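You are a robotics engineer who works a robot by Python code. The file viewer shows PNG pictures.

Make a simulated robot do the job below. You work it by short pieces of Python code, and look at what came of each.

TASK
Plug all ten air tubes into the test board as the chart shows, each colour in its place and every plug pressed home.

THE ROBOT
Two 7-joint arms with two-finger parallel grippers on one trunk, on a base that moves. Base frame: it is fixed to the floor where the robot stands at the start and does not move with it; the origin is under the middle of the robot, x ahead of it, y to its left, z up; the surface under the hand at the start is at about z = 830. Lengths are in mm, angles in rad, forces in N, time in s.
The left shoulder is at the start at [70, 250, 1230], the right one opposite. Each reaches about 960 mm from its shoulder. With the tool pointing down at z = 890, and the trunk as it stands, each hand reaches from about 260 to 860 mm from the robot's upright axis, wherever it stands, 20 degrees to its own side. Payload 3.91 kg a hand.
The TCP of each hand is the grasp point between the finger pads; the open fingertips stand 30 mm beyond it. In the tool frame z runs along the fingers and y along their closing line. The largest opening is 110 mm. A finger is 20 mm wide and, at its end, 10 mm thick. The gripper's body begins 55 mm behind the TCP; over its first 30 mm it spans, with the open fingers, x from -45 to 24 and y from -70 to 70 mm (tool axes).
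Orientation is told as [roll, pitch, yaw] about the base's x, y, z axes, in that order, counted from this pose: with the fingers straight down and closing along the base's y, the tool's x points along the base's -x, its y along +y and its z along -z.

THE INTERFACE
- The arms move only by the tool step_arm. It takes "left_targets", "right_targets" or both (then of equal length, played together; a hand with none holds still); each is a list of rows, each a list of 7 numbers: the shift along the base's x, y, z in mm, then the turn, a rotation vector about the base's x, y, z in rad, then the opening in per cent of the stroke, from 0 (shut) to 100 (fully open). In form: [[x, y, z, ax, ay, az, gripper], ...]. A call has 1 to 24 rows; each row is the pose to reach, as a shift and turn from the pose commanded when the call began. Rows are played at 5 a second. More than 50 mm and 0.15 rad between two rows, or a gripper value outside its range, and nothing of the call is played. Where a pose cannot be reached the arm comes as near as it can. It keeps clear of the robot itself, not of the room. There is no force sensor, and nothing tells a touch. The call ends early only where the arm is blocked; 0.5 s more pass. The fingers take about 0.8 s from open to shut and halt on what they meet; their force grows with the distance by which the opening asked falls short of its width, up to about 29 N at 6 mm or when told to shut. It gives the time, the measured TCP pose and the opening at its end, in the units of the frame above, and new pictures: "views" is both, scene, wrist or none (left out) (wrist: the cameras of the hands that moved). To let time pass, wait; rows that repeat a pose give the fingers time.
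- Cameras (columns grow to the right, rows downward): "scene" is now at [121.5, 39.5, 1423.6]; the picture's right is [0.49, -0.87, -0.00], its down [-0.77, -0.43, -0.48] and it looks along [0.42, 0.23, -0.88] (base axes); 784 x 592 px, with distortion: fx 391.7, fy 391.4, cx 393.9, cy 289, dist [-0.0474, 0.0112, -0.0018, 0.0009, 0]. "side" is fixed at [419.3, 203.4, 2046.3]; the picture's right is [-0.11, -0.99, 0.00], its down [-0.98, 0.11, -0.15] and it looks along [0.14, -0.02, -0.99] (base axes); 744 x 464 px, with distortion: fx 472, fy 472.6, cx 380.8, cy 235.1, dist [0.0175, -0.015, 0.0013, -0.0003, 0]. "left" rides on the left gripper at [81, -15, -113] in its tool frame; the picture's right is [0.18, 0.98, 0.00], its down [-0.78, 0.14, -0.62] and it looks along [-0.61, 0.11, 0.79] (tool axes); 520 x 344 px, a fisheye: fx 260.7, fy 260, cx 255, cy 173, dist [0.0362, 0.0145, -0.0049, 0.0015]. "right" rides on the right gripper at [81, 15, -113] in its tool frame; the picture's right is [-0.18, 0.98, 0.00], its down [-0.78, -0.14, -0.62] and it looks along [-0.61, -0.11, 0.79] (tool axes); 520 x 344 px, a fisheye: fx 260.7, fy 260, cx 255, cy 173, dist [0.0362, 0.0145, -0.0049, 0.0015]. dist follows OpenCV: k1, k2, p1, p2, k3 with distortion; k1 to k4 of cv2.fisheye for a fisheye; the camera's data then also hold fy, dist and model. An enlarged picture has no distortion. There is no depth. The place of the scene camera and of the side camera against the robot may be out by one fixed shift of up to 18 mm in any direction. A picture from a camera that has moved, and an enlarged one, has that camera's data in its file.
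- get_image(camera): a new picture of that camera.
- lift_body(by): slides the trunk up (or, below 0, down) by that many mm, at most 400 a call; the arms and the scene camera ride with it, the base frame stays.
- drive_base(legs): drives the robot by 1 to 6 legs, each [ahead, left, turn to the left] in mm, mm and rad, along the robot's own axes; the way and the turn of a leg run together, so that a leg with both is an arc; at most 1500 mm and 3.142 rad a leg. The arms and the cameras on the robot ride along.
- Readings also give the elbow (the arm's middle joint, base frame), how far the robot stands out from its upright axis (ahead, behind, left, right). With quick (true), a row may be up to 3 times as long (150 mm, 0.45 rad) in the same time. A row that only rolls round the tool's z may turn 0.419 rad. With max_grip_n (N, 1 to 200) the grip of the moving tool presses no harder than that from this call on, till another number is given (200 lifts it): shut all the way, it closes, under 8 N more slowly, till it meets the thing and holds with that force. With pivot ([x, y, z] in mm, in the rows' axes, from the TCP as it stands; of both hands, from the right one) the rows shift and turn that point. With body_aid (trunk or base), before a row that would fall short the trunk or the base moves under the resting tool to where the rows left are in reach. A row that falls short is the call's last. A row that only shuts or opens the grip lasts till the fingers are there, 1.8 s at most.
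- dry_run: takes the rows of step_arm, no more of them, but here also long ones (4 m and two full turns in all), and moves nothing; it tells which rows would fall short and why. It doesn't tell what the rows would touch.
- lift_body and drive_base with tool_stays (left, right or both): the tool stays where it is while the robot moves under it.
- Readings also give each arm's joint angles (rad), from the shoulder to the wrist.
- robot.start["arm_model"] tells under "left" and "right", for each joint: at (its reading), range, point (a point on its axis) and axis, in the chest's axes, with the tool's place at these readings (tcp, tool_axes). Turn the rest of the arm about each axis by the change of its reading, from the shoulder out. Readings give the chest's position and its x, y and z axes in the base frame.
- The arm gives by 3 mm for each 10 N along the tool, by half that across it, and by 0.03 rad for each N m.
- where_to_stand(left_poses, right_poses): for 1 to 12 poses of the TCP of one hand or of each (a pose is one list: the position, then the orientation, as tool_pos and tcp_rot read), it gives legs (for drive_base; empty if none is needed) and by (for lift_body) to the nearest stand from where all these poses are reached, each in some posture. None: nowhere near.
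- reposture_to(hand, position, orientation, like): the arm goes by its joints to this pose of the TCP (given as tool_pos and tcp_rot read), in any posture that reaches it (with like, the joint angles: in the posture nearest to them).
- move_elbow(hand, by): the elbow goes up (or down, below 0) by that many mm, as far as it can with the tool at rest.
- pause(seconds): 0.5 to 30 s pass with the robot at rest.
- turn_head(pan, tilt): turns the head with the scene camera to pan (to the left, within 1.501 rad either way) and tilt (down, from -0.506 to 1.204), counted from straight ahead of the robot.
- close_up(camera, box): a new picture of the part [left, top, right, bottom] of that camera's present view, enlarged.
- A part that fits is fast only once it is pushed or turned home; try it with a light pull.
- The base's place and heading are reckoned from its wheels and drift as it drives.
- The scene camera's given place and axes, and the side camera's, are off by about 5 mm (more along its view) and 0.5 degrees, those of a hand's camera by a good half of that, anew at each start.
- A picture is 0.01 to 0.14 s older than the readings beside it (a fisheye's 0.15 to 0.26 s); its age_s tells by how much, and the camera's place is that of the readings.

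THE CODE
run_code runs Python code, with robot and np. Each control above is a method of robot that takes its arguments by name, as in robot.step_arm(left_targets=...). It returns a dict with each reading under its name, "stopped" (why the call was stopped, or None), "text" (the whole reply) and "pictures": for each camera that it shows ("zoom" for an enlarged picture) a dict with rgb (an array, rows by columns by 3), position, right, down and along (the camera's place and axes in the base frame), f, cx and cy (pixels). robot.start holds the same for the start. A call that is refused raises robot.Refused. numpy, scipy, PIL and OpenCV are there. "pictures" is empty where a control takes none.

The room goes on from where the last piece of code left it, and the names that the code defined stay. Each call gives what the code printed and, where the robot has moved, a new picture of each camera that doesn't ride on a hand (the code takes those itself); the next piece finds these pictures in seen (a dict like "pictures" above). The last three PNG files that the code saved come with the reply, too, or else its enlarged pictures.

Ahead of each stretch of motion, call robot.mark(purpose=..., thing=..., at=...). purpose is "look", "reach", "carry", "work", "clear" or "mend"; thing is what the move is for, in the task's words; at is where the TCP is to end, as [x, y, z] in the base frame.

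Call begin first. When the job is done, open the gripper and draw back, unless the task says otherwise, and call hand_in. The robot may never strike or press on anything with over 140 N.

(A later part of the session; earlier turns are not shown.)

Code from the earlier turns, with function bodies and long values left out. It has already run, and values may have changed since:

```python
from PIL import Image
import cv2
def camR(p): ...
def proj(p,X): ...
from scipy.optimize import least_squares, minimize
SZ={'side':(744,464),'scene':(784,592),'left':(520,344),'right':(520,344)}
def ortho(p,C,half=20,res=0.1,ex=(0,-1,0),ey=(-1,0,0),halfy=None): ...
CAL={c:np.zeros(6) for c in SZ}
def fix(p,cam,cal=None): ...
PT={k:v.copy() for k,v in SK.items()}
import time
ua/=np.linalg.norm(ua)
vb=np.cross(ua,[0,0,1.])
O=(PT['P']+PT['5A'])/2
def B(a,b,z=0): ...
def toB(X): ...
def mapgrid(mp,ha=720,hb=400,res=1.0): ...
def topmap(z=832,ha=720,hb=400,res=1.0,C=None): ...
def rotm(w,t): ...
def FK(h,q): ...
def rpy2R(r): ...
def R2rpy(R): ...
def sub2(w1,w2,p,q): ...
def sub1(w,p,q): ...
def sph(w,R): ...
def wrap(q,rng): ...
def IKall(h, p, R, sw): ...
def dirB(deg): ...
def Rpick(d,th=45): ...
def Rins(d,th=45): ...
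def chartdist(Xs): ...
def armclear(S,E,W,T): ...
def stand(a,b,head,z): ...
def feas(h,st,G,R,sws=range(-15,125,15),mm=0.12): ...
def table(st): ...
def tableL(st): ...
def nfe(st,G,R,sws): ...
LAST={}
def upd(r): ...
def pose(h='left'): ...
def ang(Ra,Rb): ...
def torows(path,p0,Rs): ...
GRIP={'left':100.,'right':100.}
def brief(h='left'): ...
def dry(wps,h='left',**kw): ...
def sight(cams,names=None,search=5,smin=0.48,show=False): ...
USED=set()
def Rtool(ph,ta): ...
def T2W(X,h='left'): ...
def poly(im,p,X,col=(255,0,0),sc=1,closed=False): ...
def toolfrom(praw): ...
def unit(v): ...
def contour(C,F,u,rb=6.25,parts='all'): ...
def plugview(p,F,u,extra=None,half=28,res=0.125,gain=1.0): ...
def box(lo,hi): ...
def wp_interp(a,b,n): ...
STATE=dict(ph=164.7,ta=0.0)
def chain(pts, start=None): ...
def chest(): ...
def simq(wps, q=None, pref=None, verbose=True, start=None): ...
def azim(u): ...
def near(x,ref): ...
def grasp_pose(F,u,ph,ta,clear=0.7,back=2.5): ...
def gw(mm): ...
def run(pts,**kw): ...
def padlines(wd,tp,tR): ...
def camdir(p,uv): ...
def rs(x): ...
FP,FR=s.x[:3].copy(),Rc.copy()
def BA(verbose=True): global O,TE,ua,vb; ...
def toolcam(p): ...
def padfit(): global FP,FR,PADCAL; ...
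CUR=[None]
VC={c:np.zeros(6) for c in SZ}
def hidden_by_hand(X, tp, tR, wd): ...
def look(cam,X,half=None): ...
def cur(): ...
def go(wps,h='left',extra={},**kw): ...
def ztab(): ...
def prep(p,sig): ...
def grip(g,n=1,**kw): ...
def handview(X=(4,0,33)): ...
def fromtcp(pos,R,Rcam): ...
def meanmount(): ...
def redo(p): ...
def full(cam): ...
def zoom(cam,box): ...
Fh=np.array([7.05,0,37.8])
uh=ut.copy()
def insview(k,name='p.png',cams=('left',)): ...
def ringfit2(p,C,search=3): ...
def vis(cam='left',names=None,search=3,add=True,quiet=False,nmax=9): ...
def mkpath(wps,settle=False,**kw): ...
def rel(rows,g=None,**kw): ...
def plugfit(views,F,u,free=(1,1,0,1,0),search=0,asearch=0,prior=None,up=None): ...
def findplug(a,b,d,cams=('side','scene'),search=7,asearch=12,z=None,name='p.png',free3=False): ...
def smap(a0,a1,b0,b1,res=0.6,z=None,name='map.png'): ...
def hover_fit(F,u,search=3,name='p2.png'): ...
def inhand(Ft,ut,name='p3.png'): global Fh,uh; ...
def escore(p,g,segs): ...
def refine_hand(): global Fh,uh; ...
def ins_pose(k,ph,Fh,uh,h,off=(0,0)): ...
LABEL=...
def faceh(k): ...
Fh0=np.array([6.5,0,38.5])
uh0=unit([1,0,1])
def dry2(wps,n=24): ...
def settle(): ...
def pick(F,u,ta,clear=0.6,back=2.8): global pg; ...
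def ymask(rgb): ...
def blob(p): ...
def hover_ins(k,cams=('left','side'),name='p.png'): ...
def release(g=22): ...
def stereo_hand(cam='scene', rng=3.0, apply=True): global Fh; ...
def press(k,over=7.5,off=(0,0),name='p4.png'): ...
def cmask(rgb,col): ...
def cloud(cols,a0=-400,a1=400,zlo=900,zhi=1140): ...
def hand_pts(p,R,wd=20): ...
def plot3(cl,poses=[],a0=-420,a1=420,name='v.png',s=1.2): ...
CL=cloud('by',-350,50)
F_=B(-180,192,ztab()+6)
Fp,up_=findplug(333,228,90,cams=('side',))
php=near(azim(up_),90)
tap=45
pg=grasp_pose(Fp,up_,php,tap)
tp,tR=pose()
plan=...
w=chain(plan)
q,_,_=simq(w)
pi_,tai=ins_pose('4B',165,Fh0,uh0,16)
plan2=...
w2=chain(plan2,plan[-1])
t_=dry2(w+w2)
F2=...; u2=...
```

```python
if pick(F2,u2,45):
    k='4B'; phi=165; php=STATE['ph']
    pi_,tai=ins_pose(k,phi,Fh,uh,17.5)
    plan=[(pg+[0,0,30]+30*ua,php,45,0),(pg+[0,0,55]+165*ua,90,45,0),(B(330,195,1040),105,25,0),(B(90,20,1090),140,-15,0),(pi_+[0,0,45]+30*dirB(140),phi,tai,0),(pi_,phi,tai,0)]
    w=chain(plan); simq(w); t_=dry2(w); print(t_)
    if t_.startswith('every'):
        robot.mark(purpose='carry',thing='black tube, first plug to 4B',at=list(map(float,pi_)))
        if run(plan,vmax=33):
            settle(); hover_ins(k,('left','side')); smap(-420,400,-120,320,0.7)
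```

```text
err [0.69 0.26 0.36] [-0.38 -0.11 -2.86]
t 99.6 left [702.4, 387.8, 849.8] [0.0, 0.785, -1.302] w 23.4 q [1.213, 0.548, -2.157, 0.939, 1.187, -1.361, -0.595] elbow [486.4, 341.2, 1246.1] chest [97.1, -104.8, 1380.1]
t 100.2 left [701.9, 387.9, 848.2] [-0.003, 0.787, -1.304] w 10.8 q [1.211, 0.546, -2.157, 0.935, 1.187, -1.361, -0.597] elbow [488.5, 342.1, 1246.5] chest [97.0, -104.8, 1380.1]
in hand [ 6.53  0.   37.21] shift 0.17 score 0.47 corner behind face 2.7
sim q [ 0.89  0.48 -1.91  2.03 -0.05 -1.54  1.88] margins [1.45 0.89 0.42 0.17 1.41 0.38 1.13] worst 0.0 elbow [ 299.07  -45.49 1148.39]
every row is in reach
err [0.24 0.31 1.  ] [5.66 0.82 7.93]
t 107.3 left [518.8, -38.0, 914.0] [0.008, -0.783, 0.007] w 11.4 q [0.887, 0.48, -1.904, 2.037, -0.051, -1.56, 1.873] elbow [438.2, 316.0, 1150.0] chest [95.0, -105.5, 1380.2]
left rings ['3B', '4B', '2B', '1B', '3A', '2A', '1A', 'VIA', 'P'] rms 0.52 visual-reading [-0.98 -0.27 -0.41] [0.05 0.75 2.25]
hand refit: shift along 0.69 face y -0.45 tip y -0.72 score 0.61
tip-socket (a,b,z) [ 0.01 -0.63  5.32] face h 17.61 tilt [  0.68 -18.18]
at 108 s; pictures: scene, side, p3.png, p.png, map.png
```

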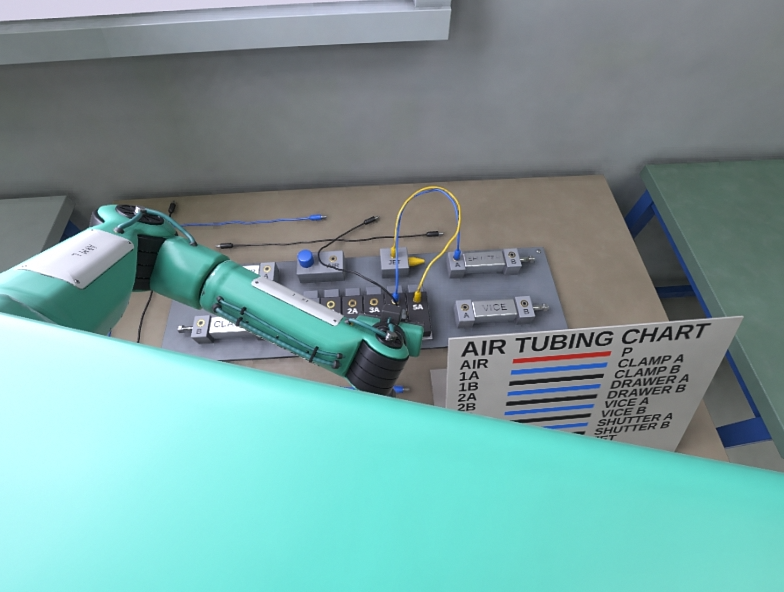

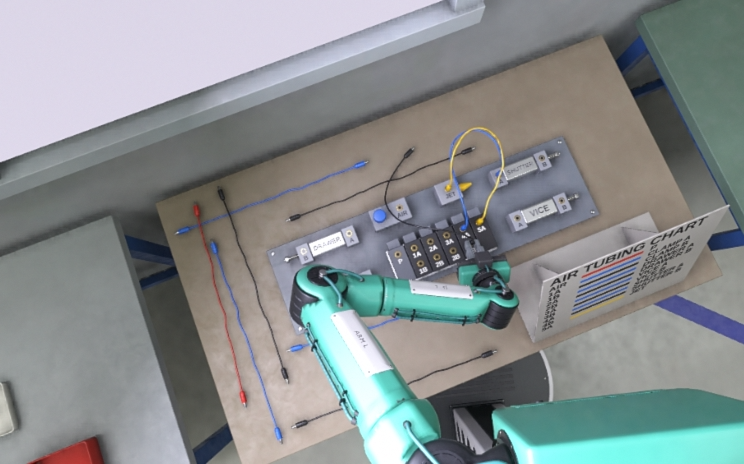

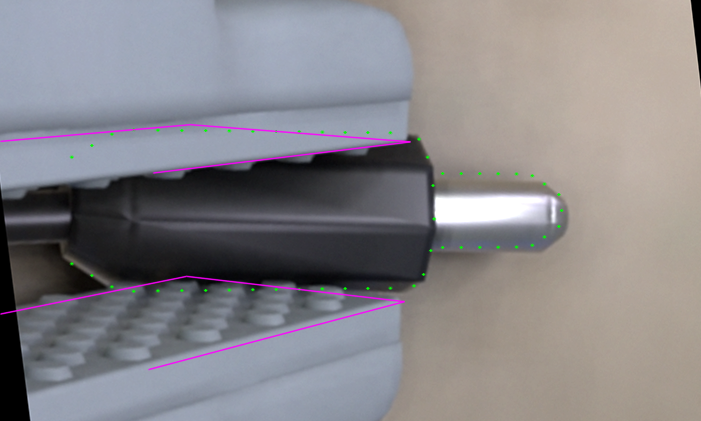

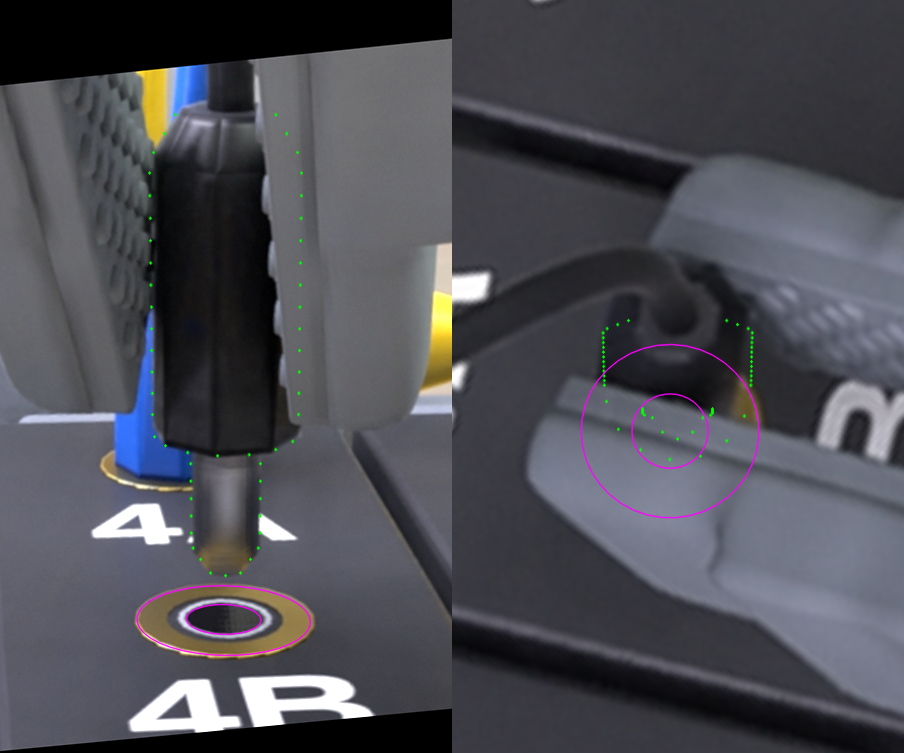

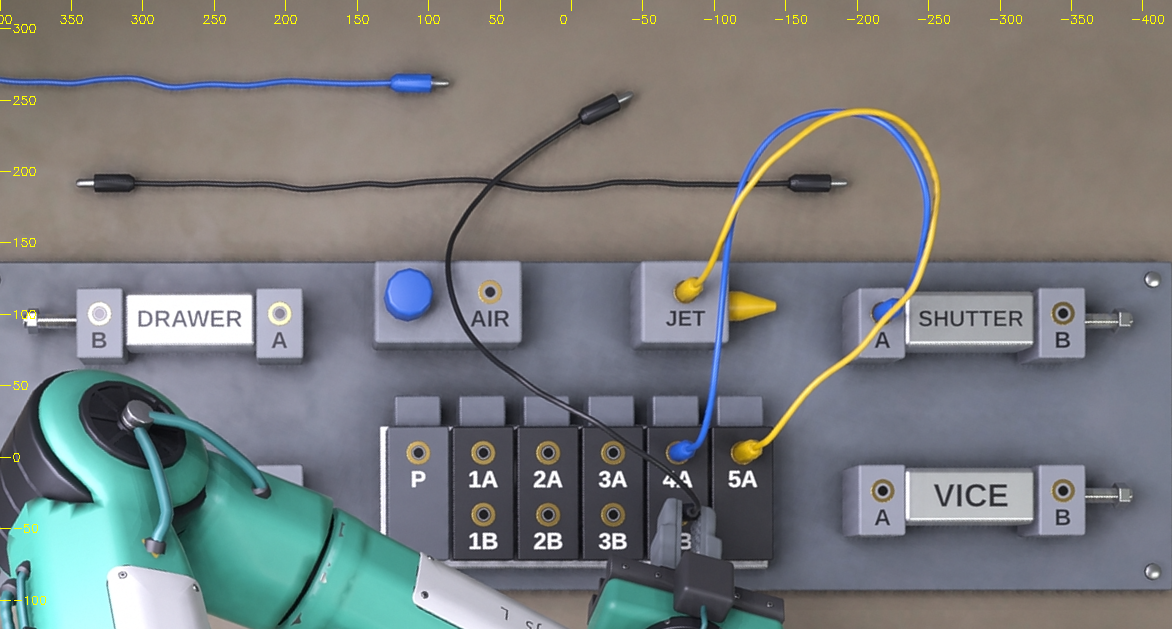

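```python
def handrect(F=None,u=None,res=0.05,hl=26,hw=9,n=3):
    F=Fh if F is None else F; u=uh if u is None else u; ims=[]
    for i in range(n):
        hv=handview(F-8*u); w=unit(F-8*u-FP); nn=unit(np.cross(u,w)); ex=np.cross(w,nn); ex*=np.sign(ex@u); nn=np.cross(w,ex)
        ims.append(ortho(hv,F-8*u,hl,res,ex,nn,halfy=hw).astype(float))
    def pr(X):
        X=np.atleast_2d(X); C=F-8*u; d=X-FP; Y=FP+d*((C-FP)@w/(d@w))[:,None]-C; return np.stack([(Y@ex+hl)/res,(Y@nn+hw)/res],1)
    return np.mean(ims,0),pr
def model3(F,u):
    e2=unit(np.cross(u,F-FP)); e3=np.cross(u,e2); t=np.linspace(0,2*np.pi,49)[:,None]
    return [F+s*u+r*(np.cos(t)*e2+np.sin(t)*e3) for s,r in ((-28.4,3.9),(-24,6.1),(0,6.1),(10.8,3),(12.9,1.6))]
im,pr=handrect(); g=(np.clip(im/255,0,1)**0.55*255).astype(np.uint8); out=[g.copy()]
for dl in (0,5):
    u_=rotm([0,1,0],np.radians(-dl))@uh; F_=Fh-16*uh+16*u_; h=g.copy()
    for c in model3(F_,u_): cv2.polylines(h,[np.round(pr(c)*16).astype(np.int32)],True,(0,255,0),1,cv2.LINE_AA,4)
    out.append(h)
Image.fromarray(np.vstack(out)).save('h.png'); print(uh,Fh)
```

```text
[ 0.71 -0.02  0.71] [ 7.01 -0.45 37.7 ]
at 108 s; pictures: h.png
```

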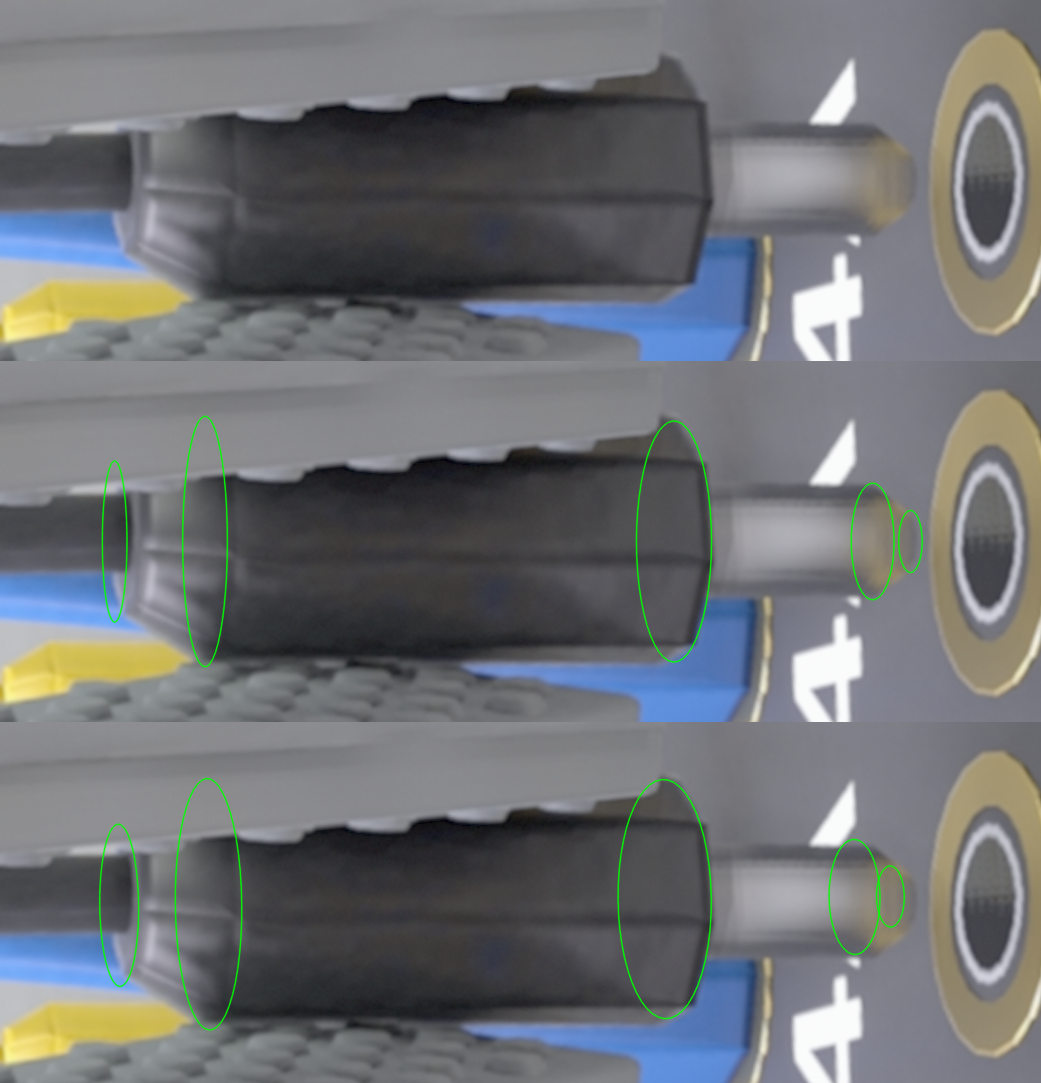

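```python
def tip_hand(dl=0,dd=0):
    global Fh,uh
    u_=rotm([0,1,0],np.radians(-dl))@uh; Fh=Fh-16*uh+16*u_; uh=u_; Fh=Fh+dd*unit(Fh-FP)
tip_hand(2.2,-0.3); insview(k,'p.png')
print(press('4B'))
```

```text
tip-socket (a,b,z) [-0.22  0.14  5.43] face h 17.72 tilt [ 39.06 -17.74]
t 109.4 left [517.8, -38.7, 895.6] [0.007, -0.8, 0.012] w 11.4 q [0.867, 0.468, -1.922, 1.99, -0.087, -1.539, 1.895] elbow [437.4, 313.5, 1136.9] chest [91.7, -104.5, 1379.1]
face height by reading -0.88
t 110.3 left [519.0, -38.7, 896.0] [0.007, -0.778, 0.004] w 11.4 q [0.869, 0.473, -1.913, 2.0, -0.066, -1.534, 1.883] elbow [436.4, 312.1, 1137.4] chest [95.0, -104.7, 1378.6]
rise under pull 0.40
 drop VIB
 drop AIR
left rings ['3B', '2B', '1B', '3A', '2A', 'VIA', 'P'] rms 0.54 visual-reading [-1.13  0.3   0.3 ] [ 0.15 -2.26  3.4 ]
tip-socket (a,b,z) [ -0.43  -0.15 -12.15] face h 0.14 tilt [ 35.07 -16.95]
True
at 110 s; pictures: scene, side, p.png, p4.png
```

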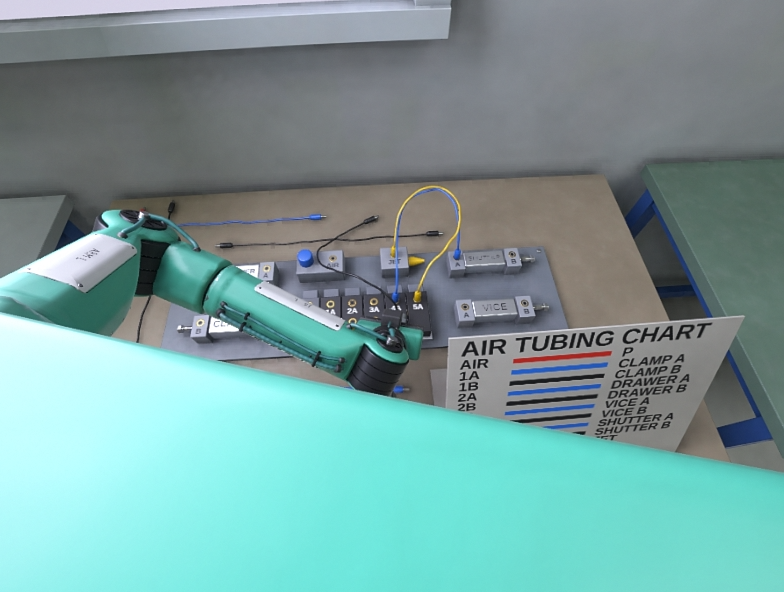

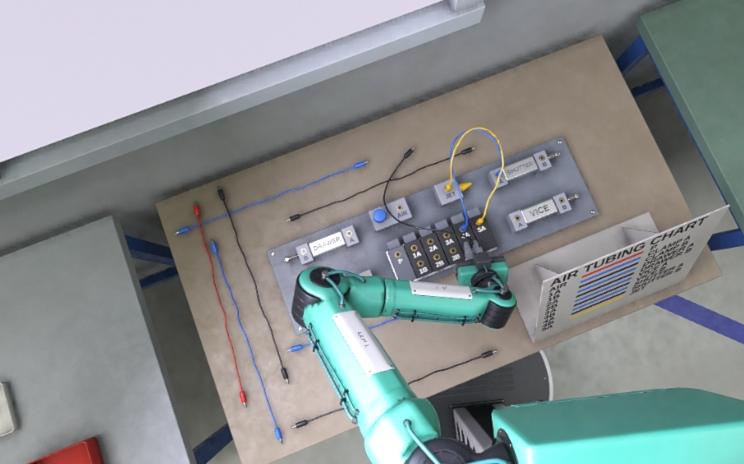

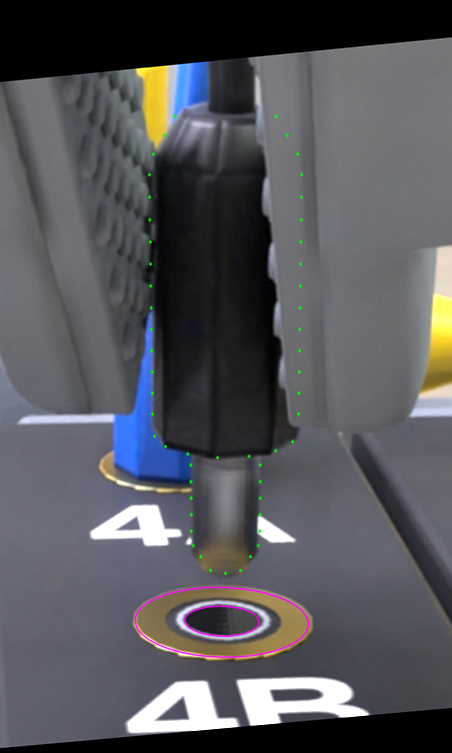

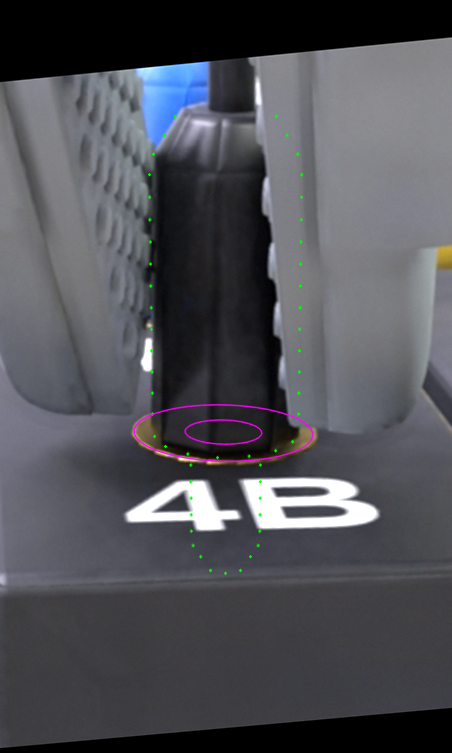

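```python
vis('scene',add=False)
Fp,up_=findplug(-33,249,-62,cams=('side','scene'),free3=True); Fp[2]=ztab()+6; up_=unit(up_*[1,1,0])
php=near(azim(up_),270); tap=44; pg=grasp_pose(Fp,up_,php,tap)
tp,tR=pose()
plan=[(tp-38*tR[:,2]+[0,0,6],STATE['ph'],STATE['ta'],gw(22)),(B(20,-70,1030),175,-30,gw(24)),(B(70,140,1060),250,10,gw(24)),(pg+[0,0,85]-15*up_,php,tap-6,gw(24)),(pg+[0,0,22],php,tap,gw(24))]
w=chain(plan); q,_,_=simq(w); print(dry2(w))
pi_,tai=ins_pose('SHB',180,Fh0,uh0,16)
plan2=[(pg,php,tap,0),(pg+[0,0,70]-15*up_,php-12,32,0),(B(-20,170,1090),255,5,0),(B(-150,110,1170),215,-20,0),(B(-300,70,1080),185,-40,0),(pi_+[0,0,45],180,tai,0),(pi_,180,tai,0)]
w2=chain(plan2,plan[-1]); simq(w2,q,start=w[-1][:2]); t_=dry2(w+w2); print(t_)
```

```text
scene rings ['2B', '3A', '2A', 'VIA', '1A', 'VIB', 'AIR', 'CLB', 'DRA'] rms 0.21 
plug [-31.31 249.12 826.3 ] above table 5.7 dir -63.7 pitch 0.0 score 0.61
sim q [ 0.7   0.59 -1.05  1.19  1.36 -0.59  2.53] margins [1.81 0.88 0.65 0.16 1.45 0.31 0.25] worst 0.0 elbow [ 348.75  -85.3  1124.59]
every row is in reach
sim q [ 1.17 -0.26 -2.02  1.    0.58 -1.29  1.98] margins [1.36 0.14 0.55 0.96 1.47 0.34 0.49] worst 0.0 elbow [  -0.    -55.81 1224.46]
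every row is in reach
at 110 s; pictures: scene, side, p.png
```

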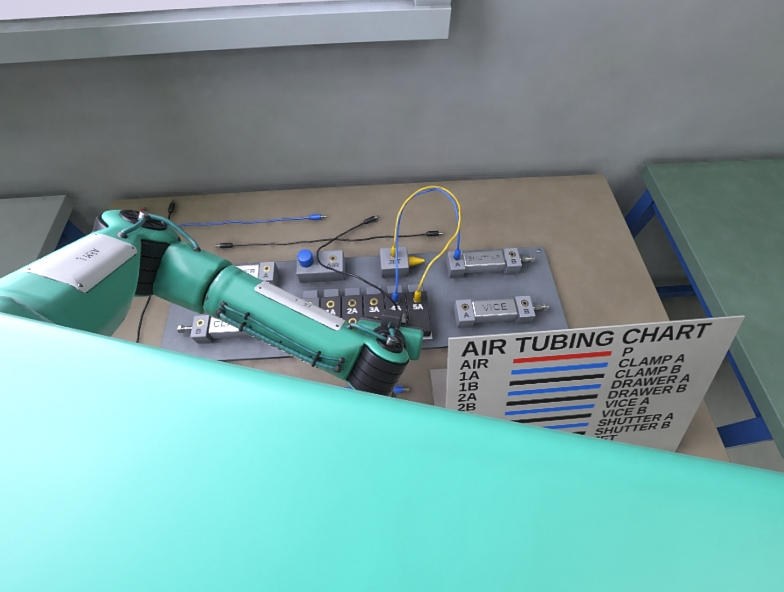

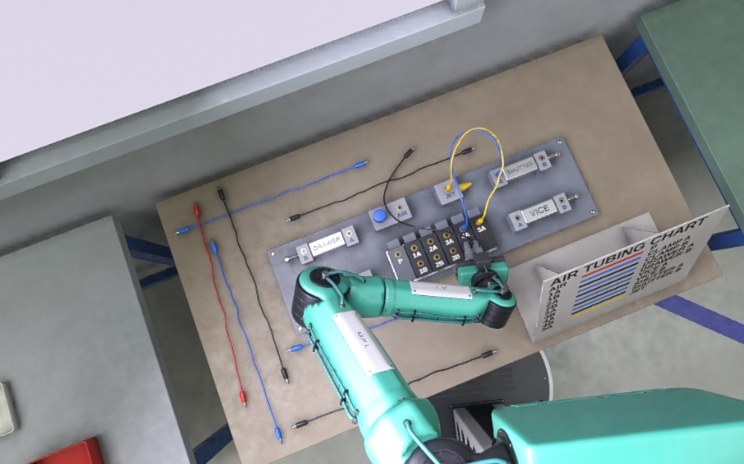

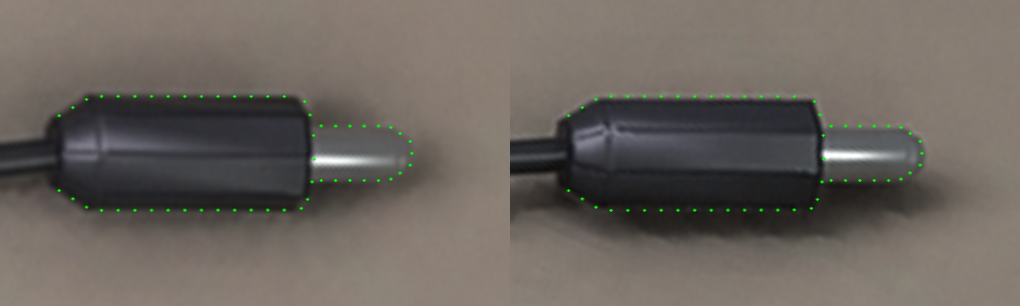

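```python
plan[0]=release(22)
robot.mark(purpose='reach',thing='second plug of the black tube',at=list(map(float,pg)))
if run(plan,settle=True): F2,u2,s=hover_fit(Fp,up_,search=4)
```

```text
t 111.0 left [517.9, -38.9, 899.1] [-0.002, -0.787, 0.012] w 22.5 q [0.869, 0.476, -1.913, 2.004, -0.075, -1.534, 1.888] elbow [437.6, 314.5, 1140.9] chest [94.6, -106.6, 1379.0]
err [-0.06  1.28 -0.98] [ 1.59 -3.39 -1.68]
t 116.9 left [791.6, 96.1, 870.8] [-0.005, 0.769, 2.291] w 23.2 q [0.614, 0.546, -0.883, 1.21, 1.251, -0.67, 2.508] elbow [375.5, 338.5, 1101.0] chest [95.1, -104.6, 1380.9]
left rings ['3A', '3B', 'SHB'] rms 0.52 visual-reading [-1.13 -1.04  1.76] [0.93 3.18 1.66]
hand cam plug [-30.76 248.65 826.55] dir -64.1 score 0.55 moved [-0.6   0.41  0.  ]
at 117 s; pictures: scene, side, p2.png
```

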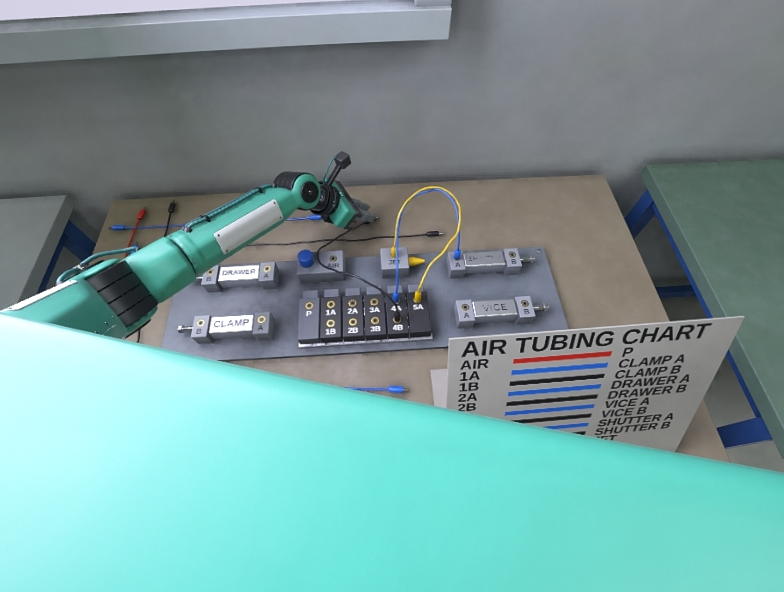

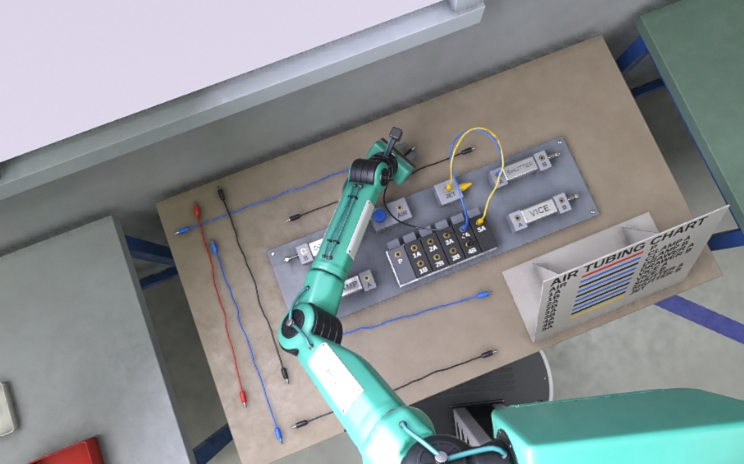

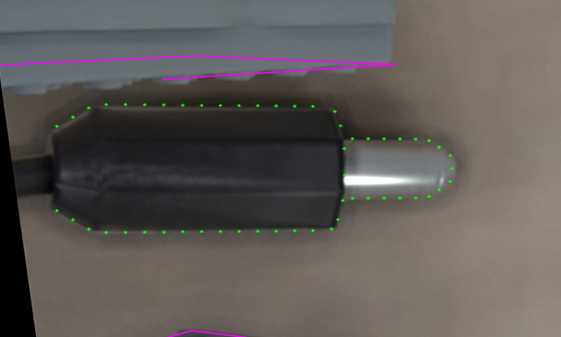

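```python
def pick(F,u,ta,clear=0.7,back=3.0):
    global pg
    CUR[0]=None; ph=near(azim(u),STATE['ph']); pg=grasp_pose(F,u,ph,ta,clear,back)
    if not run([(pg,ph,ta,GRIP['left'])],vmax=10): return False
    grip(0)
    tp,tR=pose(); Ft=tR.T@(F+[0,0,0.3]-tp); Ft[1]=0.0; ut=tR.T@u; ut[1]=0; ut=unit(ut)
    s=inhand(Ft,ut); return 10.3<LAST['left_gripper_width']<13.5 and s>0.36 and 1.5<(Fh-[10,0,30])@uh<5.5
def handcheck(name='h.png',dls=(0,)):
    im,pr=handrect(n=2,hw=8); g=(np.clip(im/255,0,1)**0.6*255).astype(np.uint8); out=[g.copy()]
    for dl in dls:
        u_=rotm([0,1,0],np.radians(-dl))@uh; F_=Fh-16*uh+16*u_; h=g.copy()
        for c in model3(F_,u_): cv2.polylines(h,[np.round(pr(c)*16).astype(np.int32)],True,(0,255,0),1,cv2.LINE_AA,4)
        out.append(h)
    Image.fromarray(np.vstack(out)).save(name)
if pick(F2,u2,44):
    k='SHB'; phi=180; php=STATE['ph']
    pi_,tai=ins_pose(k,phi,Fh,uh,17)
    plan=[(pg+[0,0,70]-12*up_,php-10,38,0),(B(-20,170,1110),275,35,0),(B(-170,110,1135),255,30,0),(B(-300,85,1050),205,-15,0),(pi_+[0,0,45],phi+3,tai+3,0),(pi_,phi,tai,0)]
    w=chain(plan); simq(w); t_=dry2(w); print(t_)
    if t_.startswith('every'):
        robot.mark(purpose='carry',thing='black tube, second plug to SHUTTER B',at=list(map(float,pi_)))
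        if run(plan,vmax=30):
            settle(); hover_ins(k,('left','side')); handcheck(); smap(-450,200,-120,320,0.7)
```

```text
err [ 0.2  -0.45 -0.18] [ 2.38  7.83 -3.12]
t 118.0 left [791.1, 95.3, 849.6] [0.006, 0.761, 2.29] w 23.2 q [0.607, 0.517, -0.88, 1.143, 1.292, -0.661, 2.433] elbow [374.3, 327.9, 1095.0] chest [95.3, -104.6, 1380.9]
t 118.6 left [790.8, 95.4, 849.6] [0.013, 0.766, 2.293] w 11.3 q [0.604, 0.517, -0.876, 1.141, 1.304, -0.66, 2.421] elbow [374.3, 327.9, 1095.0] chest [95.2, -104.5, 1380.9]
in hand [ 6.31  0.   37.63] shift -0.19 score 0.39 corner behind face 2.6
sim q [ 1.11 -0.25 -1.93  0.99  0.47 -1.32  1.94] margins [1.67 0.16 0.63 0.86 1.5  0.41 0.38] worst 0.0 elbow [   7.6   -61.34 1206.91]
every row is in reach
err [0.55 0.19 0.87] [-0.77 -2.48 -8.96]
t 127.0 left [718.6, -259.0, 915.0] [-0.002, -0.807, 0.259] w 11.4 q [1.152, -0.251, -1.99, 1.012, 0.522, -1.314, 1.974] elbow [507.9, 28.3, 1218.0] chest [95.6, -108.4, 1379.2]
left rings ['SHB'] rms 0.10 visual-reading [-0.44 -0.82 -0.92] [-0.99 -0.08  1.11]
hand refit: shift along 0.54 face y -0.47 tip y -0.43 score 0.58
tip-socket (a,b,z) [-1.42 -0.11  4.16] face h 16.46 tilt [1.82 1.03]
at 128 s; pictures: scene, side, p.png, h.png, map.png
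```

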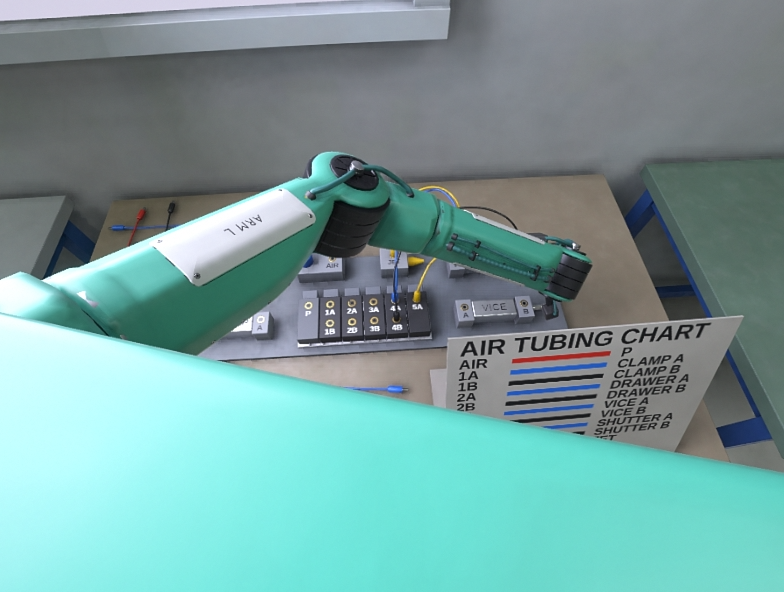

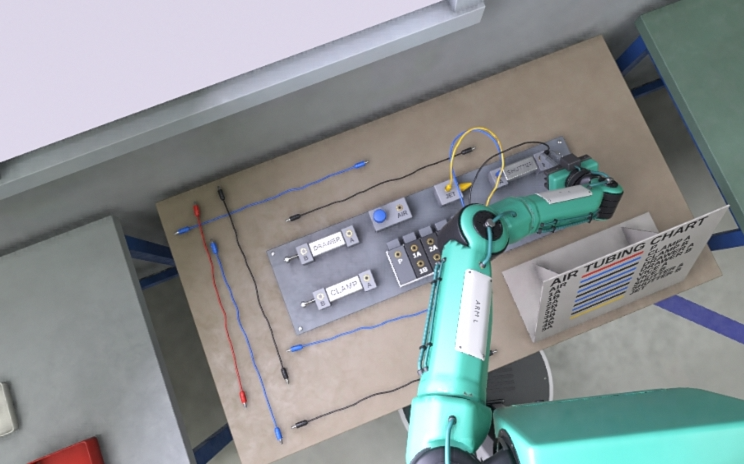

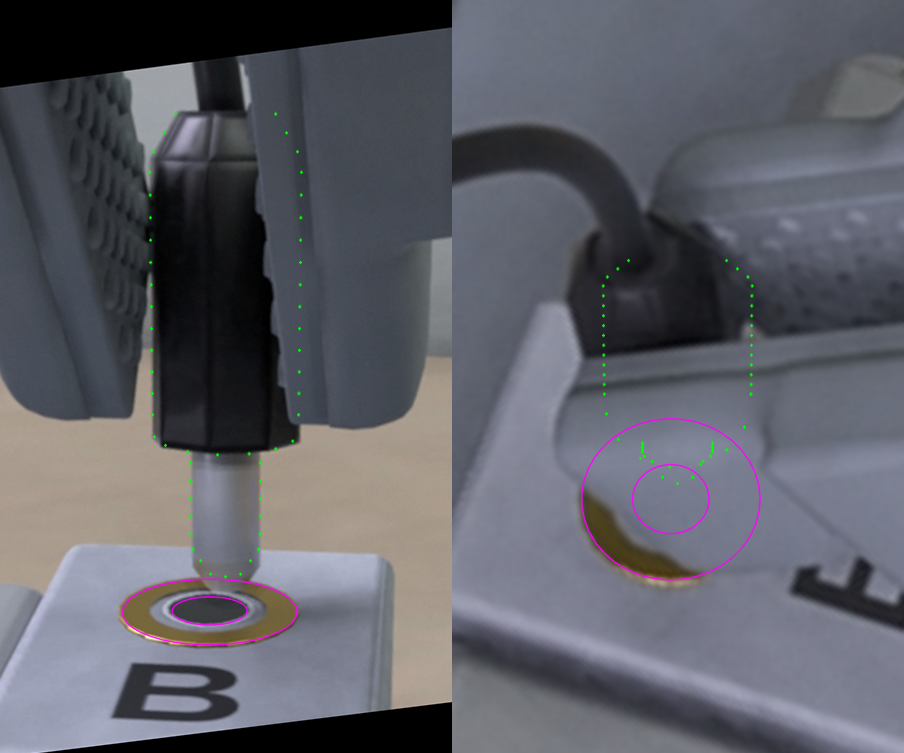

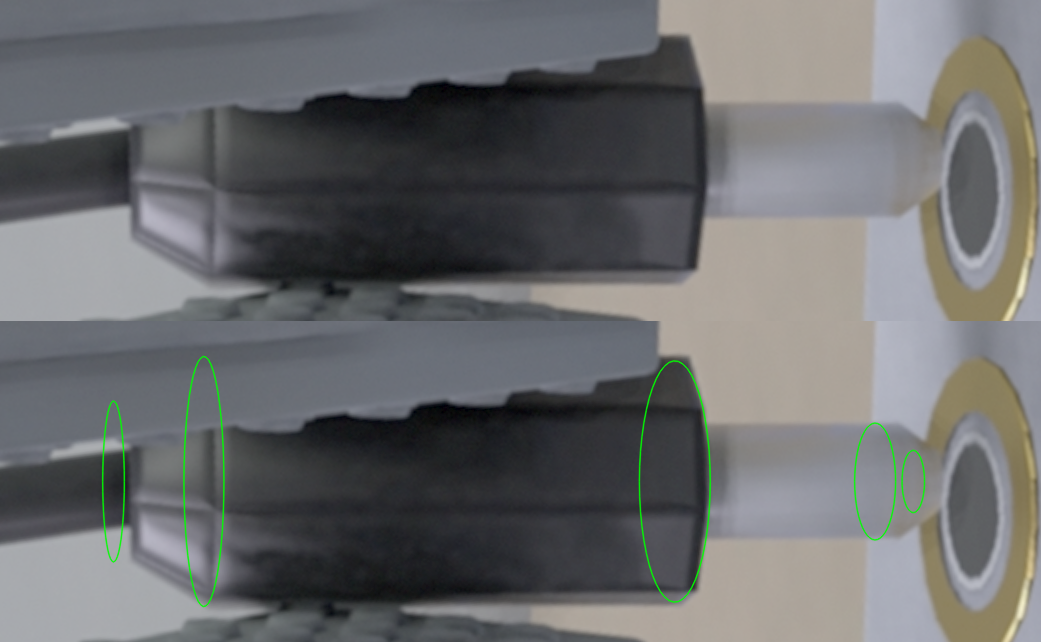

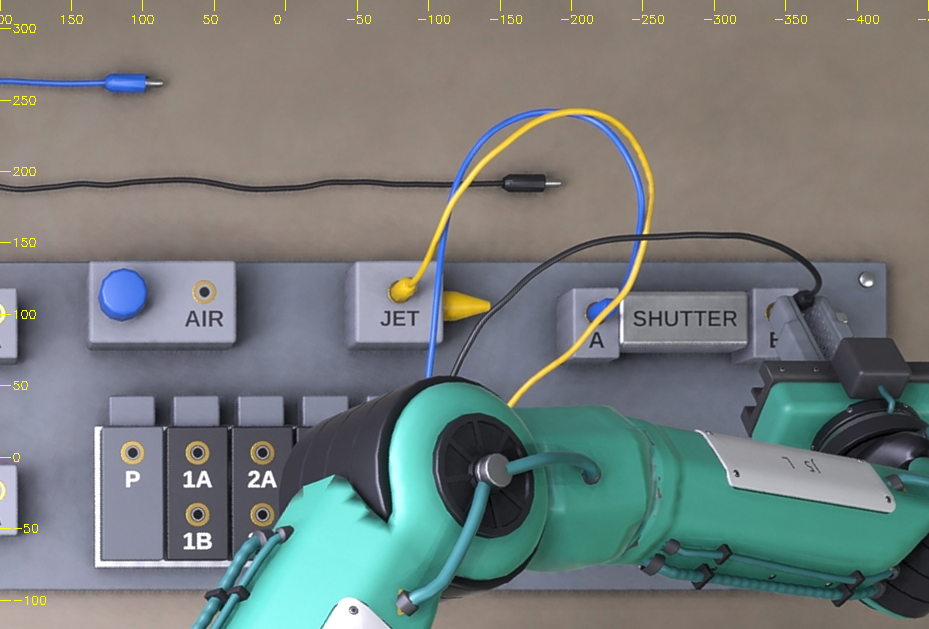

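```python
def contour8(C,F,u,roll,ref):
    e2=unit(np.cross(u,ref)); e3=np.cross(u,e2); segs=[]; wts=[]
    an=np.radians(roll+45*np.arange(9))[:,None]; ring=np.cos(an)*e2+np.sin(an)*e3; mid=(ring[1:]+ring[:-1])/1.8478
    def seg(a,b,N,w=1): t=np.linspace(0.12,0.88,N)[:,None]; segs.append(a+(b-a)*t); wts.append(w)
    V={s:F+s*u+r*ring for s,r in ((-28,4.1),(-24,6.4),(0,6.4))}
    vb_=[(C-(V[0][i]+V[-24][i+1])/2)@mid[i]>0 for i in range(8)]
    cn=[mid[i]*0.88-u*0.47 for i in range(8)]; vc=[(C-(V[-28][i]+V[-24][i+1])/2)@cn[i]>0 for i in range(8)]; vt=(C-V[-28][0])@-u>0
    for i in range(8):
        if vb_[i]: seg(V[0][i],V[0][i+1],3,1.5)
        if vb_[i] or vc[i]: seg(V[-24][i],V[-24][i+1],3,1.0)
        if vc[i]: seg(V[-28][i],V[-28][i+1],2,1.0)
        elif vt and abs(mid[i]@unit(C-F-u*((C-F)@u)))<0.8: seg(V[-28][i],V[-28][i+1],2,1.0)
        if vb_[i] or vb_[i-1]: seg(V[0][i],V[-24][i],8,1.0 if vb_[i]!=vb_[i-1] else 0.4)
        if vc[i]!=vc[i-1]: seg(V[-28][i],V[-24][i],3,1.0)
    w=unit(F-C); n=unit(np.cross(u,w)); m=np.cross(n,u); c=u@w
    if c<0.6:
        for sg in (1,-1): seg(F+2*u+sg*2.9*n,F+11*u+sg*2.9*n,6,1.2); seg(F+10.7*u+sg*2.95*n,F+13*u+sg*1.5*n,4,1.5)
        near_=-1 if m@w>0 else 1; seg(F+13*u+near_*np.sign(c)*1.2*m+1.3*n,F+13*u+near_*np.sign(c)*1.2*m-1.3*n,3,1.5)
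    return segs,wts
def escore8(p,g,segs,wts,hand):
    X=np.vstack(segs); uv=proj(p,X); ns=[];i=0;wt=[]
    for s,w_ in zip(segs,wts):
        t=uv[i+len(s)-1]-uv[i]; i+=len(s); ns+=[np.array([-t[1],t[0]])/(np.hypot(*t)+1e-9)]*len(s); wt+=[w_]*len(s)
    n=np.array(ns); x=np.clip(uv[:,0],0,g.shape[1]-1.001); y=np.clip(uv[:,1],0,g.shape[0]-1.001); x0=x.astype(int); y0=y.astype(int); fx=(x-x0)[:,None]; fy=(y-y0)[:,None]
    G=g[y0,x0]*(1-fx)*(1-fy)+g[y0,x0+1]*fx*(1-fy)+g[y0+1,x0]*(1-fx)*fy+g[y0+1,x0+1]*fx*fy
    v=np.sqrt(np.maximum(0,G[:,0]*n[:,0]**2+2*G[:,1]*n[:,0]*n[:,1]+G[:,2]*n[:,1]**2)); v=v/(v+4)
    v=np.where(hand(X),0.3,v); return np.average(v,weights=wt)
def tens(p,mm,d):
    sig=max(0.8,mm*p['f']/d); im=cv2.GaussianBlur(np.sqrt(p['rgb'].astype(np.float32)+4)*12,(0,0),sig*0.7)
    gx=cv2.Sobel(im,cv2.CV_32F,1,0)*sig/8; gy=cv2.Sobel(im,cv2.CV_32F,0,1)*sig/8
    return cv2.GaussianBlur(np.stack([(gx*gx).sum(2),(gx*gy).sum(2),(gy*gy).sum(2)],2),(0,0),sig*0.7)
def hidden_from(C,X,wd=11.0):
    d=X-C; out=np.zeros(len(X),bool); bx=[((-24,-58,-115),(24,58,-54)),((-46,-19,-112),(-24,19,-66))]
    for s in (1,-1):
        for (y1,z0,z1) in ((10.5,5,30.3),(16,-55,8)):
            ys=sorted([s*(wd/2),s*(wd/2+y1)]); bx.append(((-10.3,ys[0],z0),(10.3,ys[1],z1)))
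    for lo,hi in bx:
        t1=(np.array(lo)-C)/d; t2=(np.array(hi)-C)/d; a=np.minimum(t1,t2).max(1); b=np.maximum(t1,t2).min(1); out|=(a<b)&(a<1)&(b>0)
    return out
def intool(p):
    tp,tR=cur(); q=dict(p); q['position']=tR.T@(p['position']-tp); q['right'],q['down'],q['along']=camR(p)@tR; return q
def fit8(cams=('side',),name='h.png',rng=20):
    global Fh,uh,ROLL
    F0,u0=Fh.copy(),unit(uh*[1,0,1]); F0[1]=0; hv=handview(F0-8*u0); hv['rgb']=np.mean([hv['rgb']]+[handview(F0-8*u0)['rgb'] for i in range(2)],0).astype(np.uint8)
    tp,tR=cur(); vs=[hv]+[intool(look(c,tp+tR@F0)) for c in cams]; w=unit(F0-16*u0-FP); Y=np.array([0,1.,0])
    def mk(x):  # along, pitch deg, roll deg, lateral, yaw deg, depth
        u_=unit(rotm(Y,np.radians(-x[1]))@u0+Y*np.radians(x[4])); return F0-16*u0+(16+x[0])*u_+x[3]*Y+x[5]*w,u_
    def sc(x,i,g): 
        F_,u_=mk(x); C=vs[i]['position']; return escore8(vs[i],g,*contour8(C,F_,u_,x[2],Y),lambda X:hidden_from(C,X))
    g=tens(hv,0.3,165); y0=Fh[1]*0.5; yw=np.degrees(uh[1])
    cand=sorted([(-sc([a,p_,r_,y0,yw,0],0,g),a,p_,r_) for a in np.arange(-2,2.1,0.5) for p_ in np.arange(-rng,rng+1,4) for r_ in (0,11,22,34)])[:5]
    G=[tens(hv,0.16,165)]+[tens(p,0.35,np.linalg.norm(p['position'])) for p in vs[1:]]; res=[]
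    for c in cand:
        x=np.array([c[1],c[2],c[3],y0,yw])
        for gg,k_ in ((g,1),(G[0],0.4)):
            r=minimize(lambda x:-sc([*x,0],0,gg),x,method='Nelder-Mead',options=dict(initial_simplex=np.vstack([x,x+np.diag([.4,2.5,6,.3,1])*k_]),xatol=0.05,fatol=1e-4)); x=r.x
        res.append((r.fun,tuple(x)))
    res.sort(); x=np.array([*res[0][1],0.]); print('cands',[(round(-f,3),round(v[0],1),round(v[1],1)) for f,v in res])
    ds=np.arange(-3,3.01,0.25)
    for i in range(1,len(vs)):
        s=np.array([sc([*x[:5],d],i,G[i]) for d in ds]); print(cams[i-1],'depth best %.2f'%ds[s.argmax()],'score %.2f'%s.max(),np.round(s[::3],2))
    if len(vs)>1:
        s=np.sum([[sc([*x[:5],d],i,G[i]) for d in ds] for i in range(1,len(vs))],0)-0.006*ds**2; x[5]=ds[s.argmax()]
    Fh,uh=mk(x); ROLL=x[2]; print('along %.2f pitch %.1f roll %.0f lat %.2f yaw %.1f depth %.2f'%tuple(x),'corner behind face %.1f'%((Fh-[10,0,30])@uh))
    ims=[]
    for i,p in enumerate(vs):
        Cc=Fh-(8 if i==0 else 14)*uh; wv=unit(Cc-p['position']); nn=unit(np.cross(uh,wv)); ex=np.cross(wv,nn); ex*=np.sign(ex@uh); nn=np.cross(wv,ex); hl,hw,rs_=(26,9,0.06) if i==0 else (13,9,0.06)
        im=ortho(p,Cc,hl,rs_,ex,nn,halfy=hw); im=(np.clip(im/255.,0,1)**0.6*255).astype(np.uint8); im2=im.copy()
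        for s_ in contour8(p['position'],Fh,uh,ROLL,Y)[0]:
            d=s_-p['position']; Yq=p['position']+d*((Cc-p['position'])@wv/(d@wv))[:,None]-Cc; q=np.stack([(Yq@ex+hl)/rs_,(Yq@nn+hw)/rs_],1)
            if not hidden_from(p['position'],s_).all(): cv2.polylines(im2,[np.round(q*16).astype(np.int32)],False,(0,255,0),1,cv2.LINE_AA,4)
        ims.append(np.vstack([im,im2]))
    Image.fromarray(np.hstack(ims)).save(name); return x
Fsave,usave=Fh.copy(),uh.copy(); t0=time.time(); fit8(); print(time.time()-t0); insview(k)
```

```text
cands [(np.float64(0.642), np.float64(0.2), np.float64(-7.8)), (np.float64(0.642), np.float64(0.2), np.float64(-7.9)), (np.float64(0.64), np.float64(0.2), np.float64(-7.9)), (np.float64(0.627), np.float64(0.3), np.float64(-6.7)), (np.float64(0.622), np.float64(0.3), np.float64(-6.7))]
side depth best 2.50 score 0.49 [0.33 0.35 0.37 0.38 0.41 0.43 0.46 0.49 0.48]
along 0.20 pitch -7.8 roll 14 lat -0.74 yaw -0.3 depth 2.25 corner behind face 2.6
11.07570481300354
tip-socket (a,b,z) [-1.62 -1.81  3.76] face h 15.95 tilt [-127.91  -42.17]
at 128 s; pictures: h.png, p.png
```

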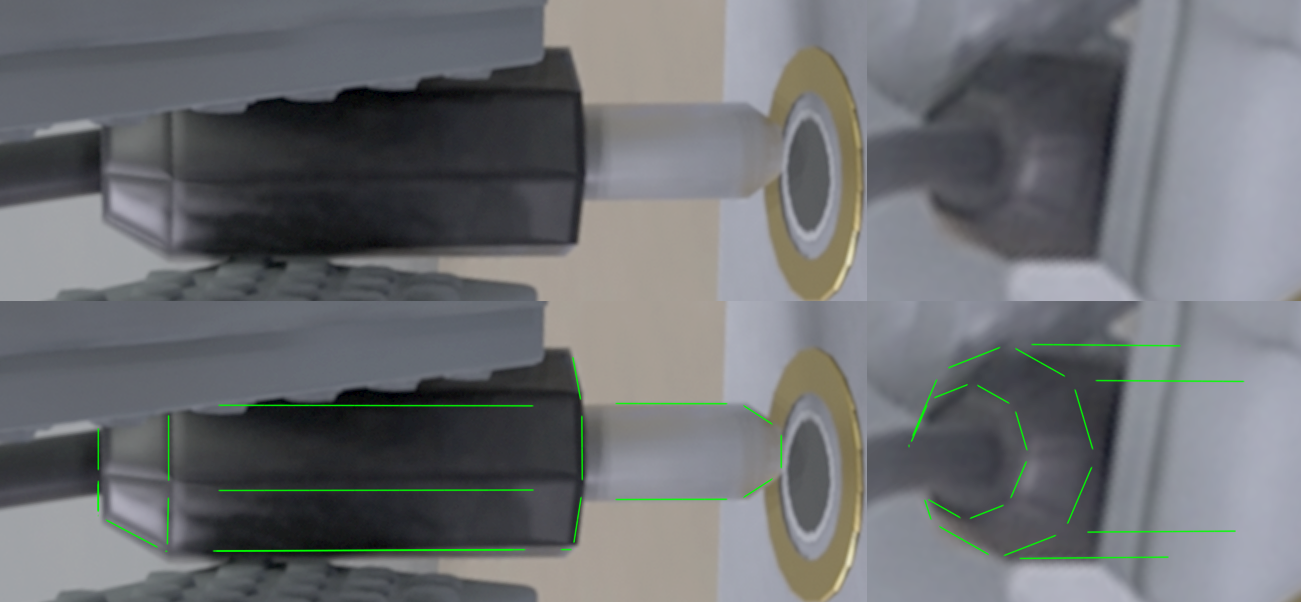

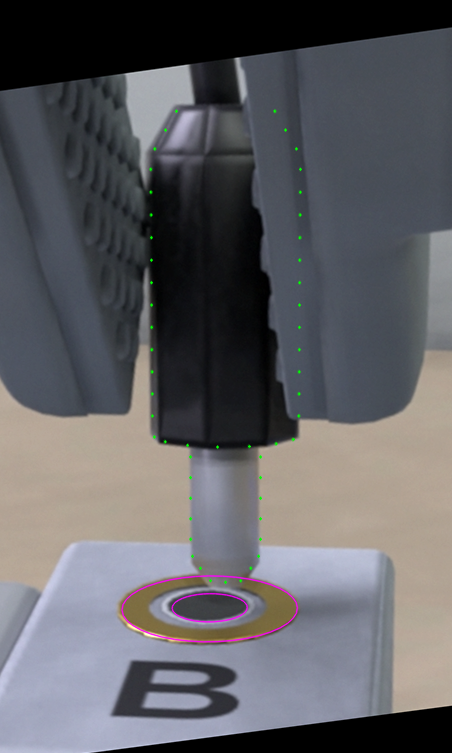

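```python
pi_,tai=ins_pose(k,phi,Fh,uh,15.5); print(tai)
if run([(pi_,phi,tai,0)],wmax=0.06,settle=True):
    vis(); fit8(rng=8); insview(k)
```

```text
-53.95388295081576
err [0.66 1.16 1.22] [ 2.15  3.35 -0.48]
t 128.8 left [714.6, -258.5, 911.5] [0.005, -0.939, 0.262] w 11.4 q [1.117, -0.274, -2.028, 0.997, 0.389, -1.379, 2.044] elbow [499.4, 19.7, 1201.9] chest [94.8, -107.9, 1378.8]
left rings ['SHB'] rms 0.09 visual-reading [-0.34 -0.76 -0.93] [-0.91 -0.52 -0.73]
cands [(np.float64(0.628), np.float64(0.2), np.float64(-1.0)), (np.float64(0.628), np.float64(0.3), np.float64(-1.0)), (np.float64(0.628), np.float64(0.3), np.float64(-0.9)), (np.float64(0.627), np.float64(0.2), np.float64(-2.1)), (np.float64(0.627), np.float64(0.2), np.float64(-2.0))]
side depth best 0.00 score 0.50 [0.38 0.39 0.43 0.46 0.5  0.46 0.38 0.34 0.31]
along 0.24 pitch -1.0 roll 14 lat -0.16 yaw -1.1 depth 0.00 corner behind face 2.7
tip-socket (a,b,z) [ 0.24 -0.18  3.19] face h 15.49 tilt [-13.9  -22.53]
at 129 s; pictures: scene, side, h.png, p.png
```

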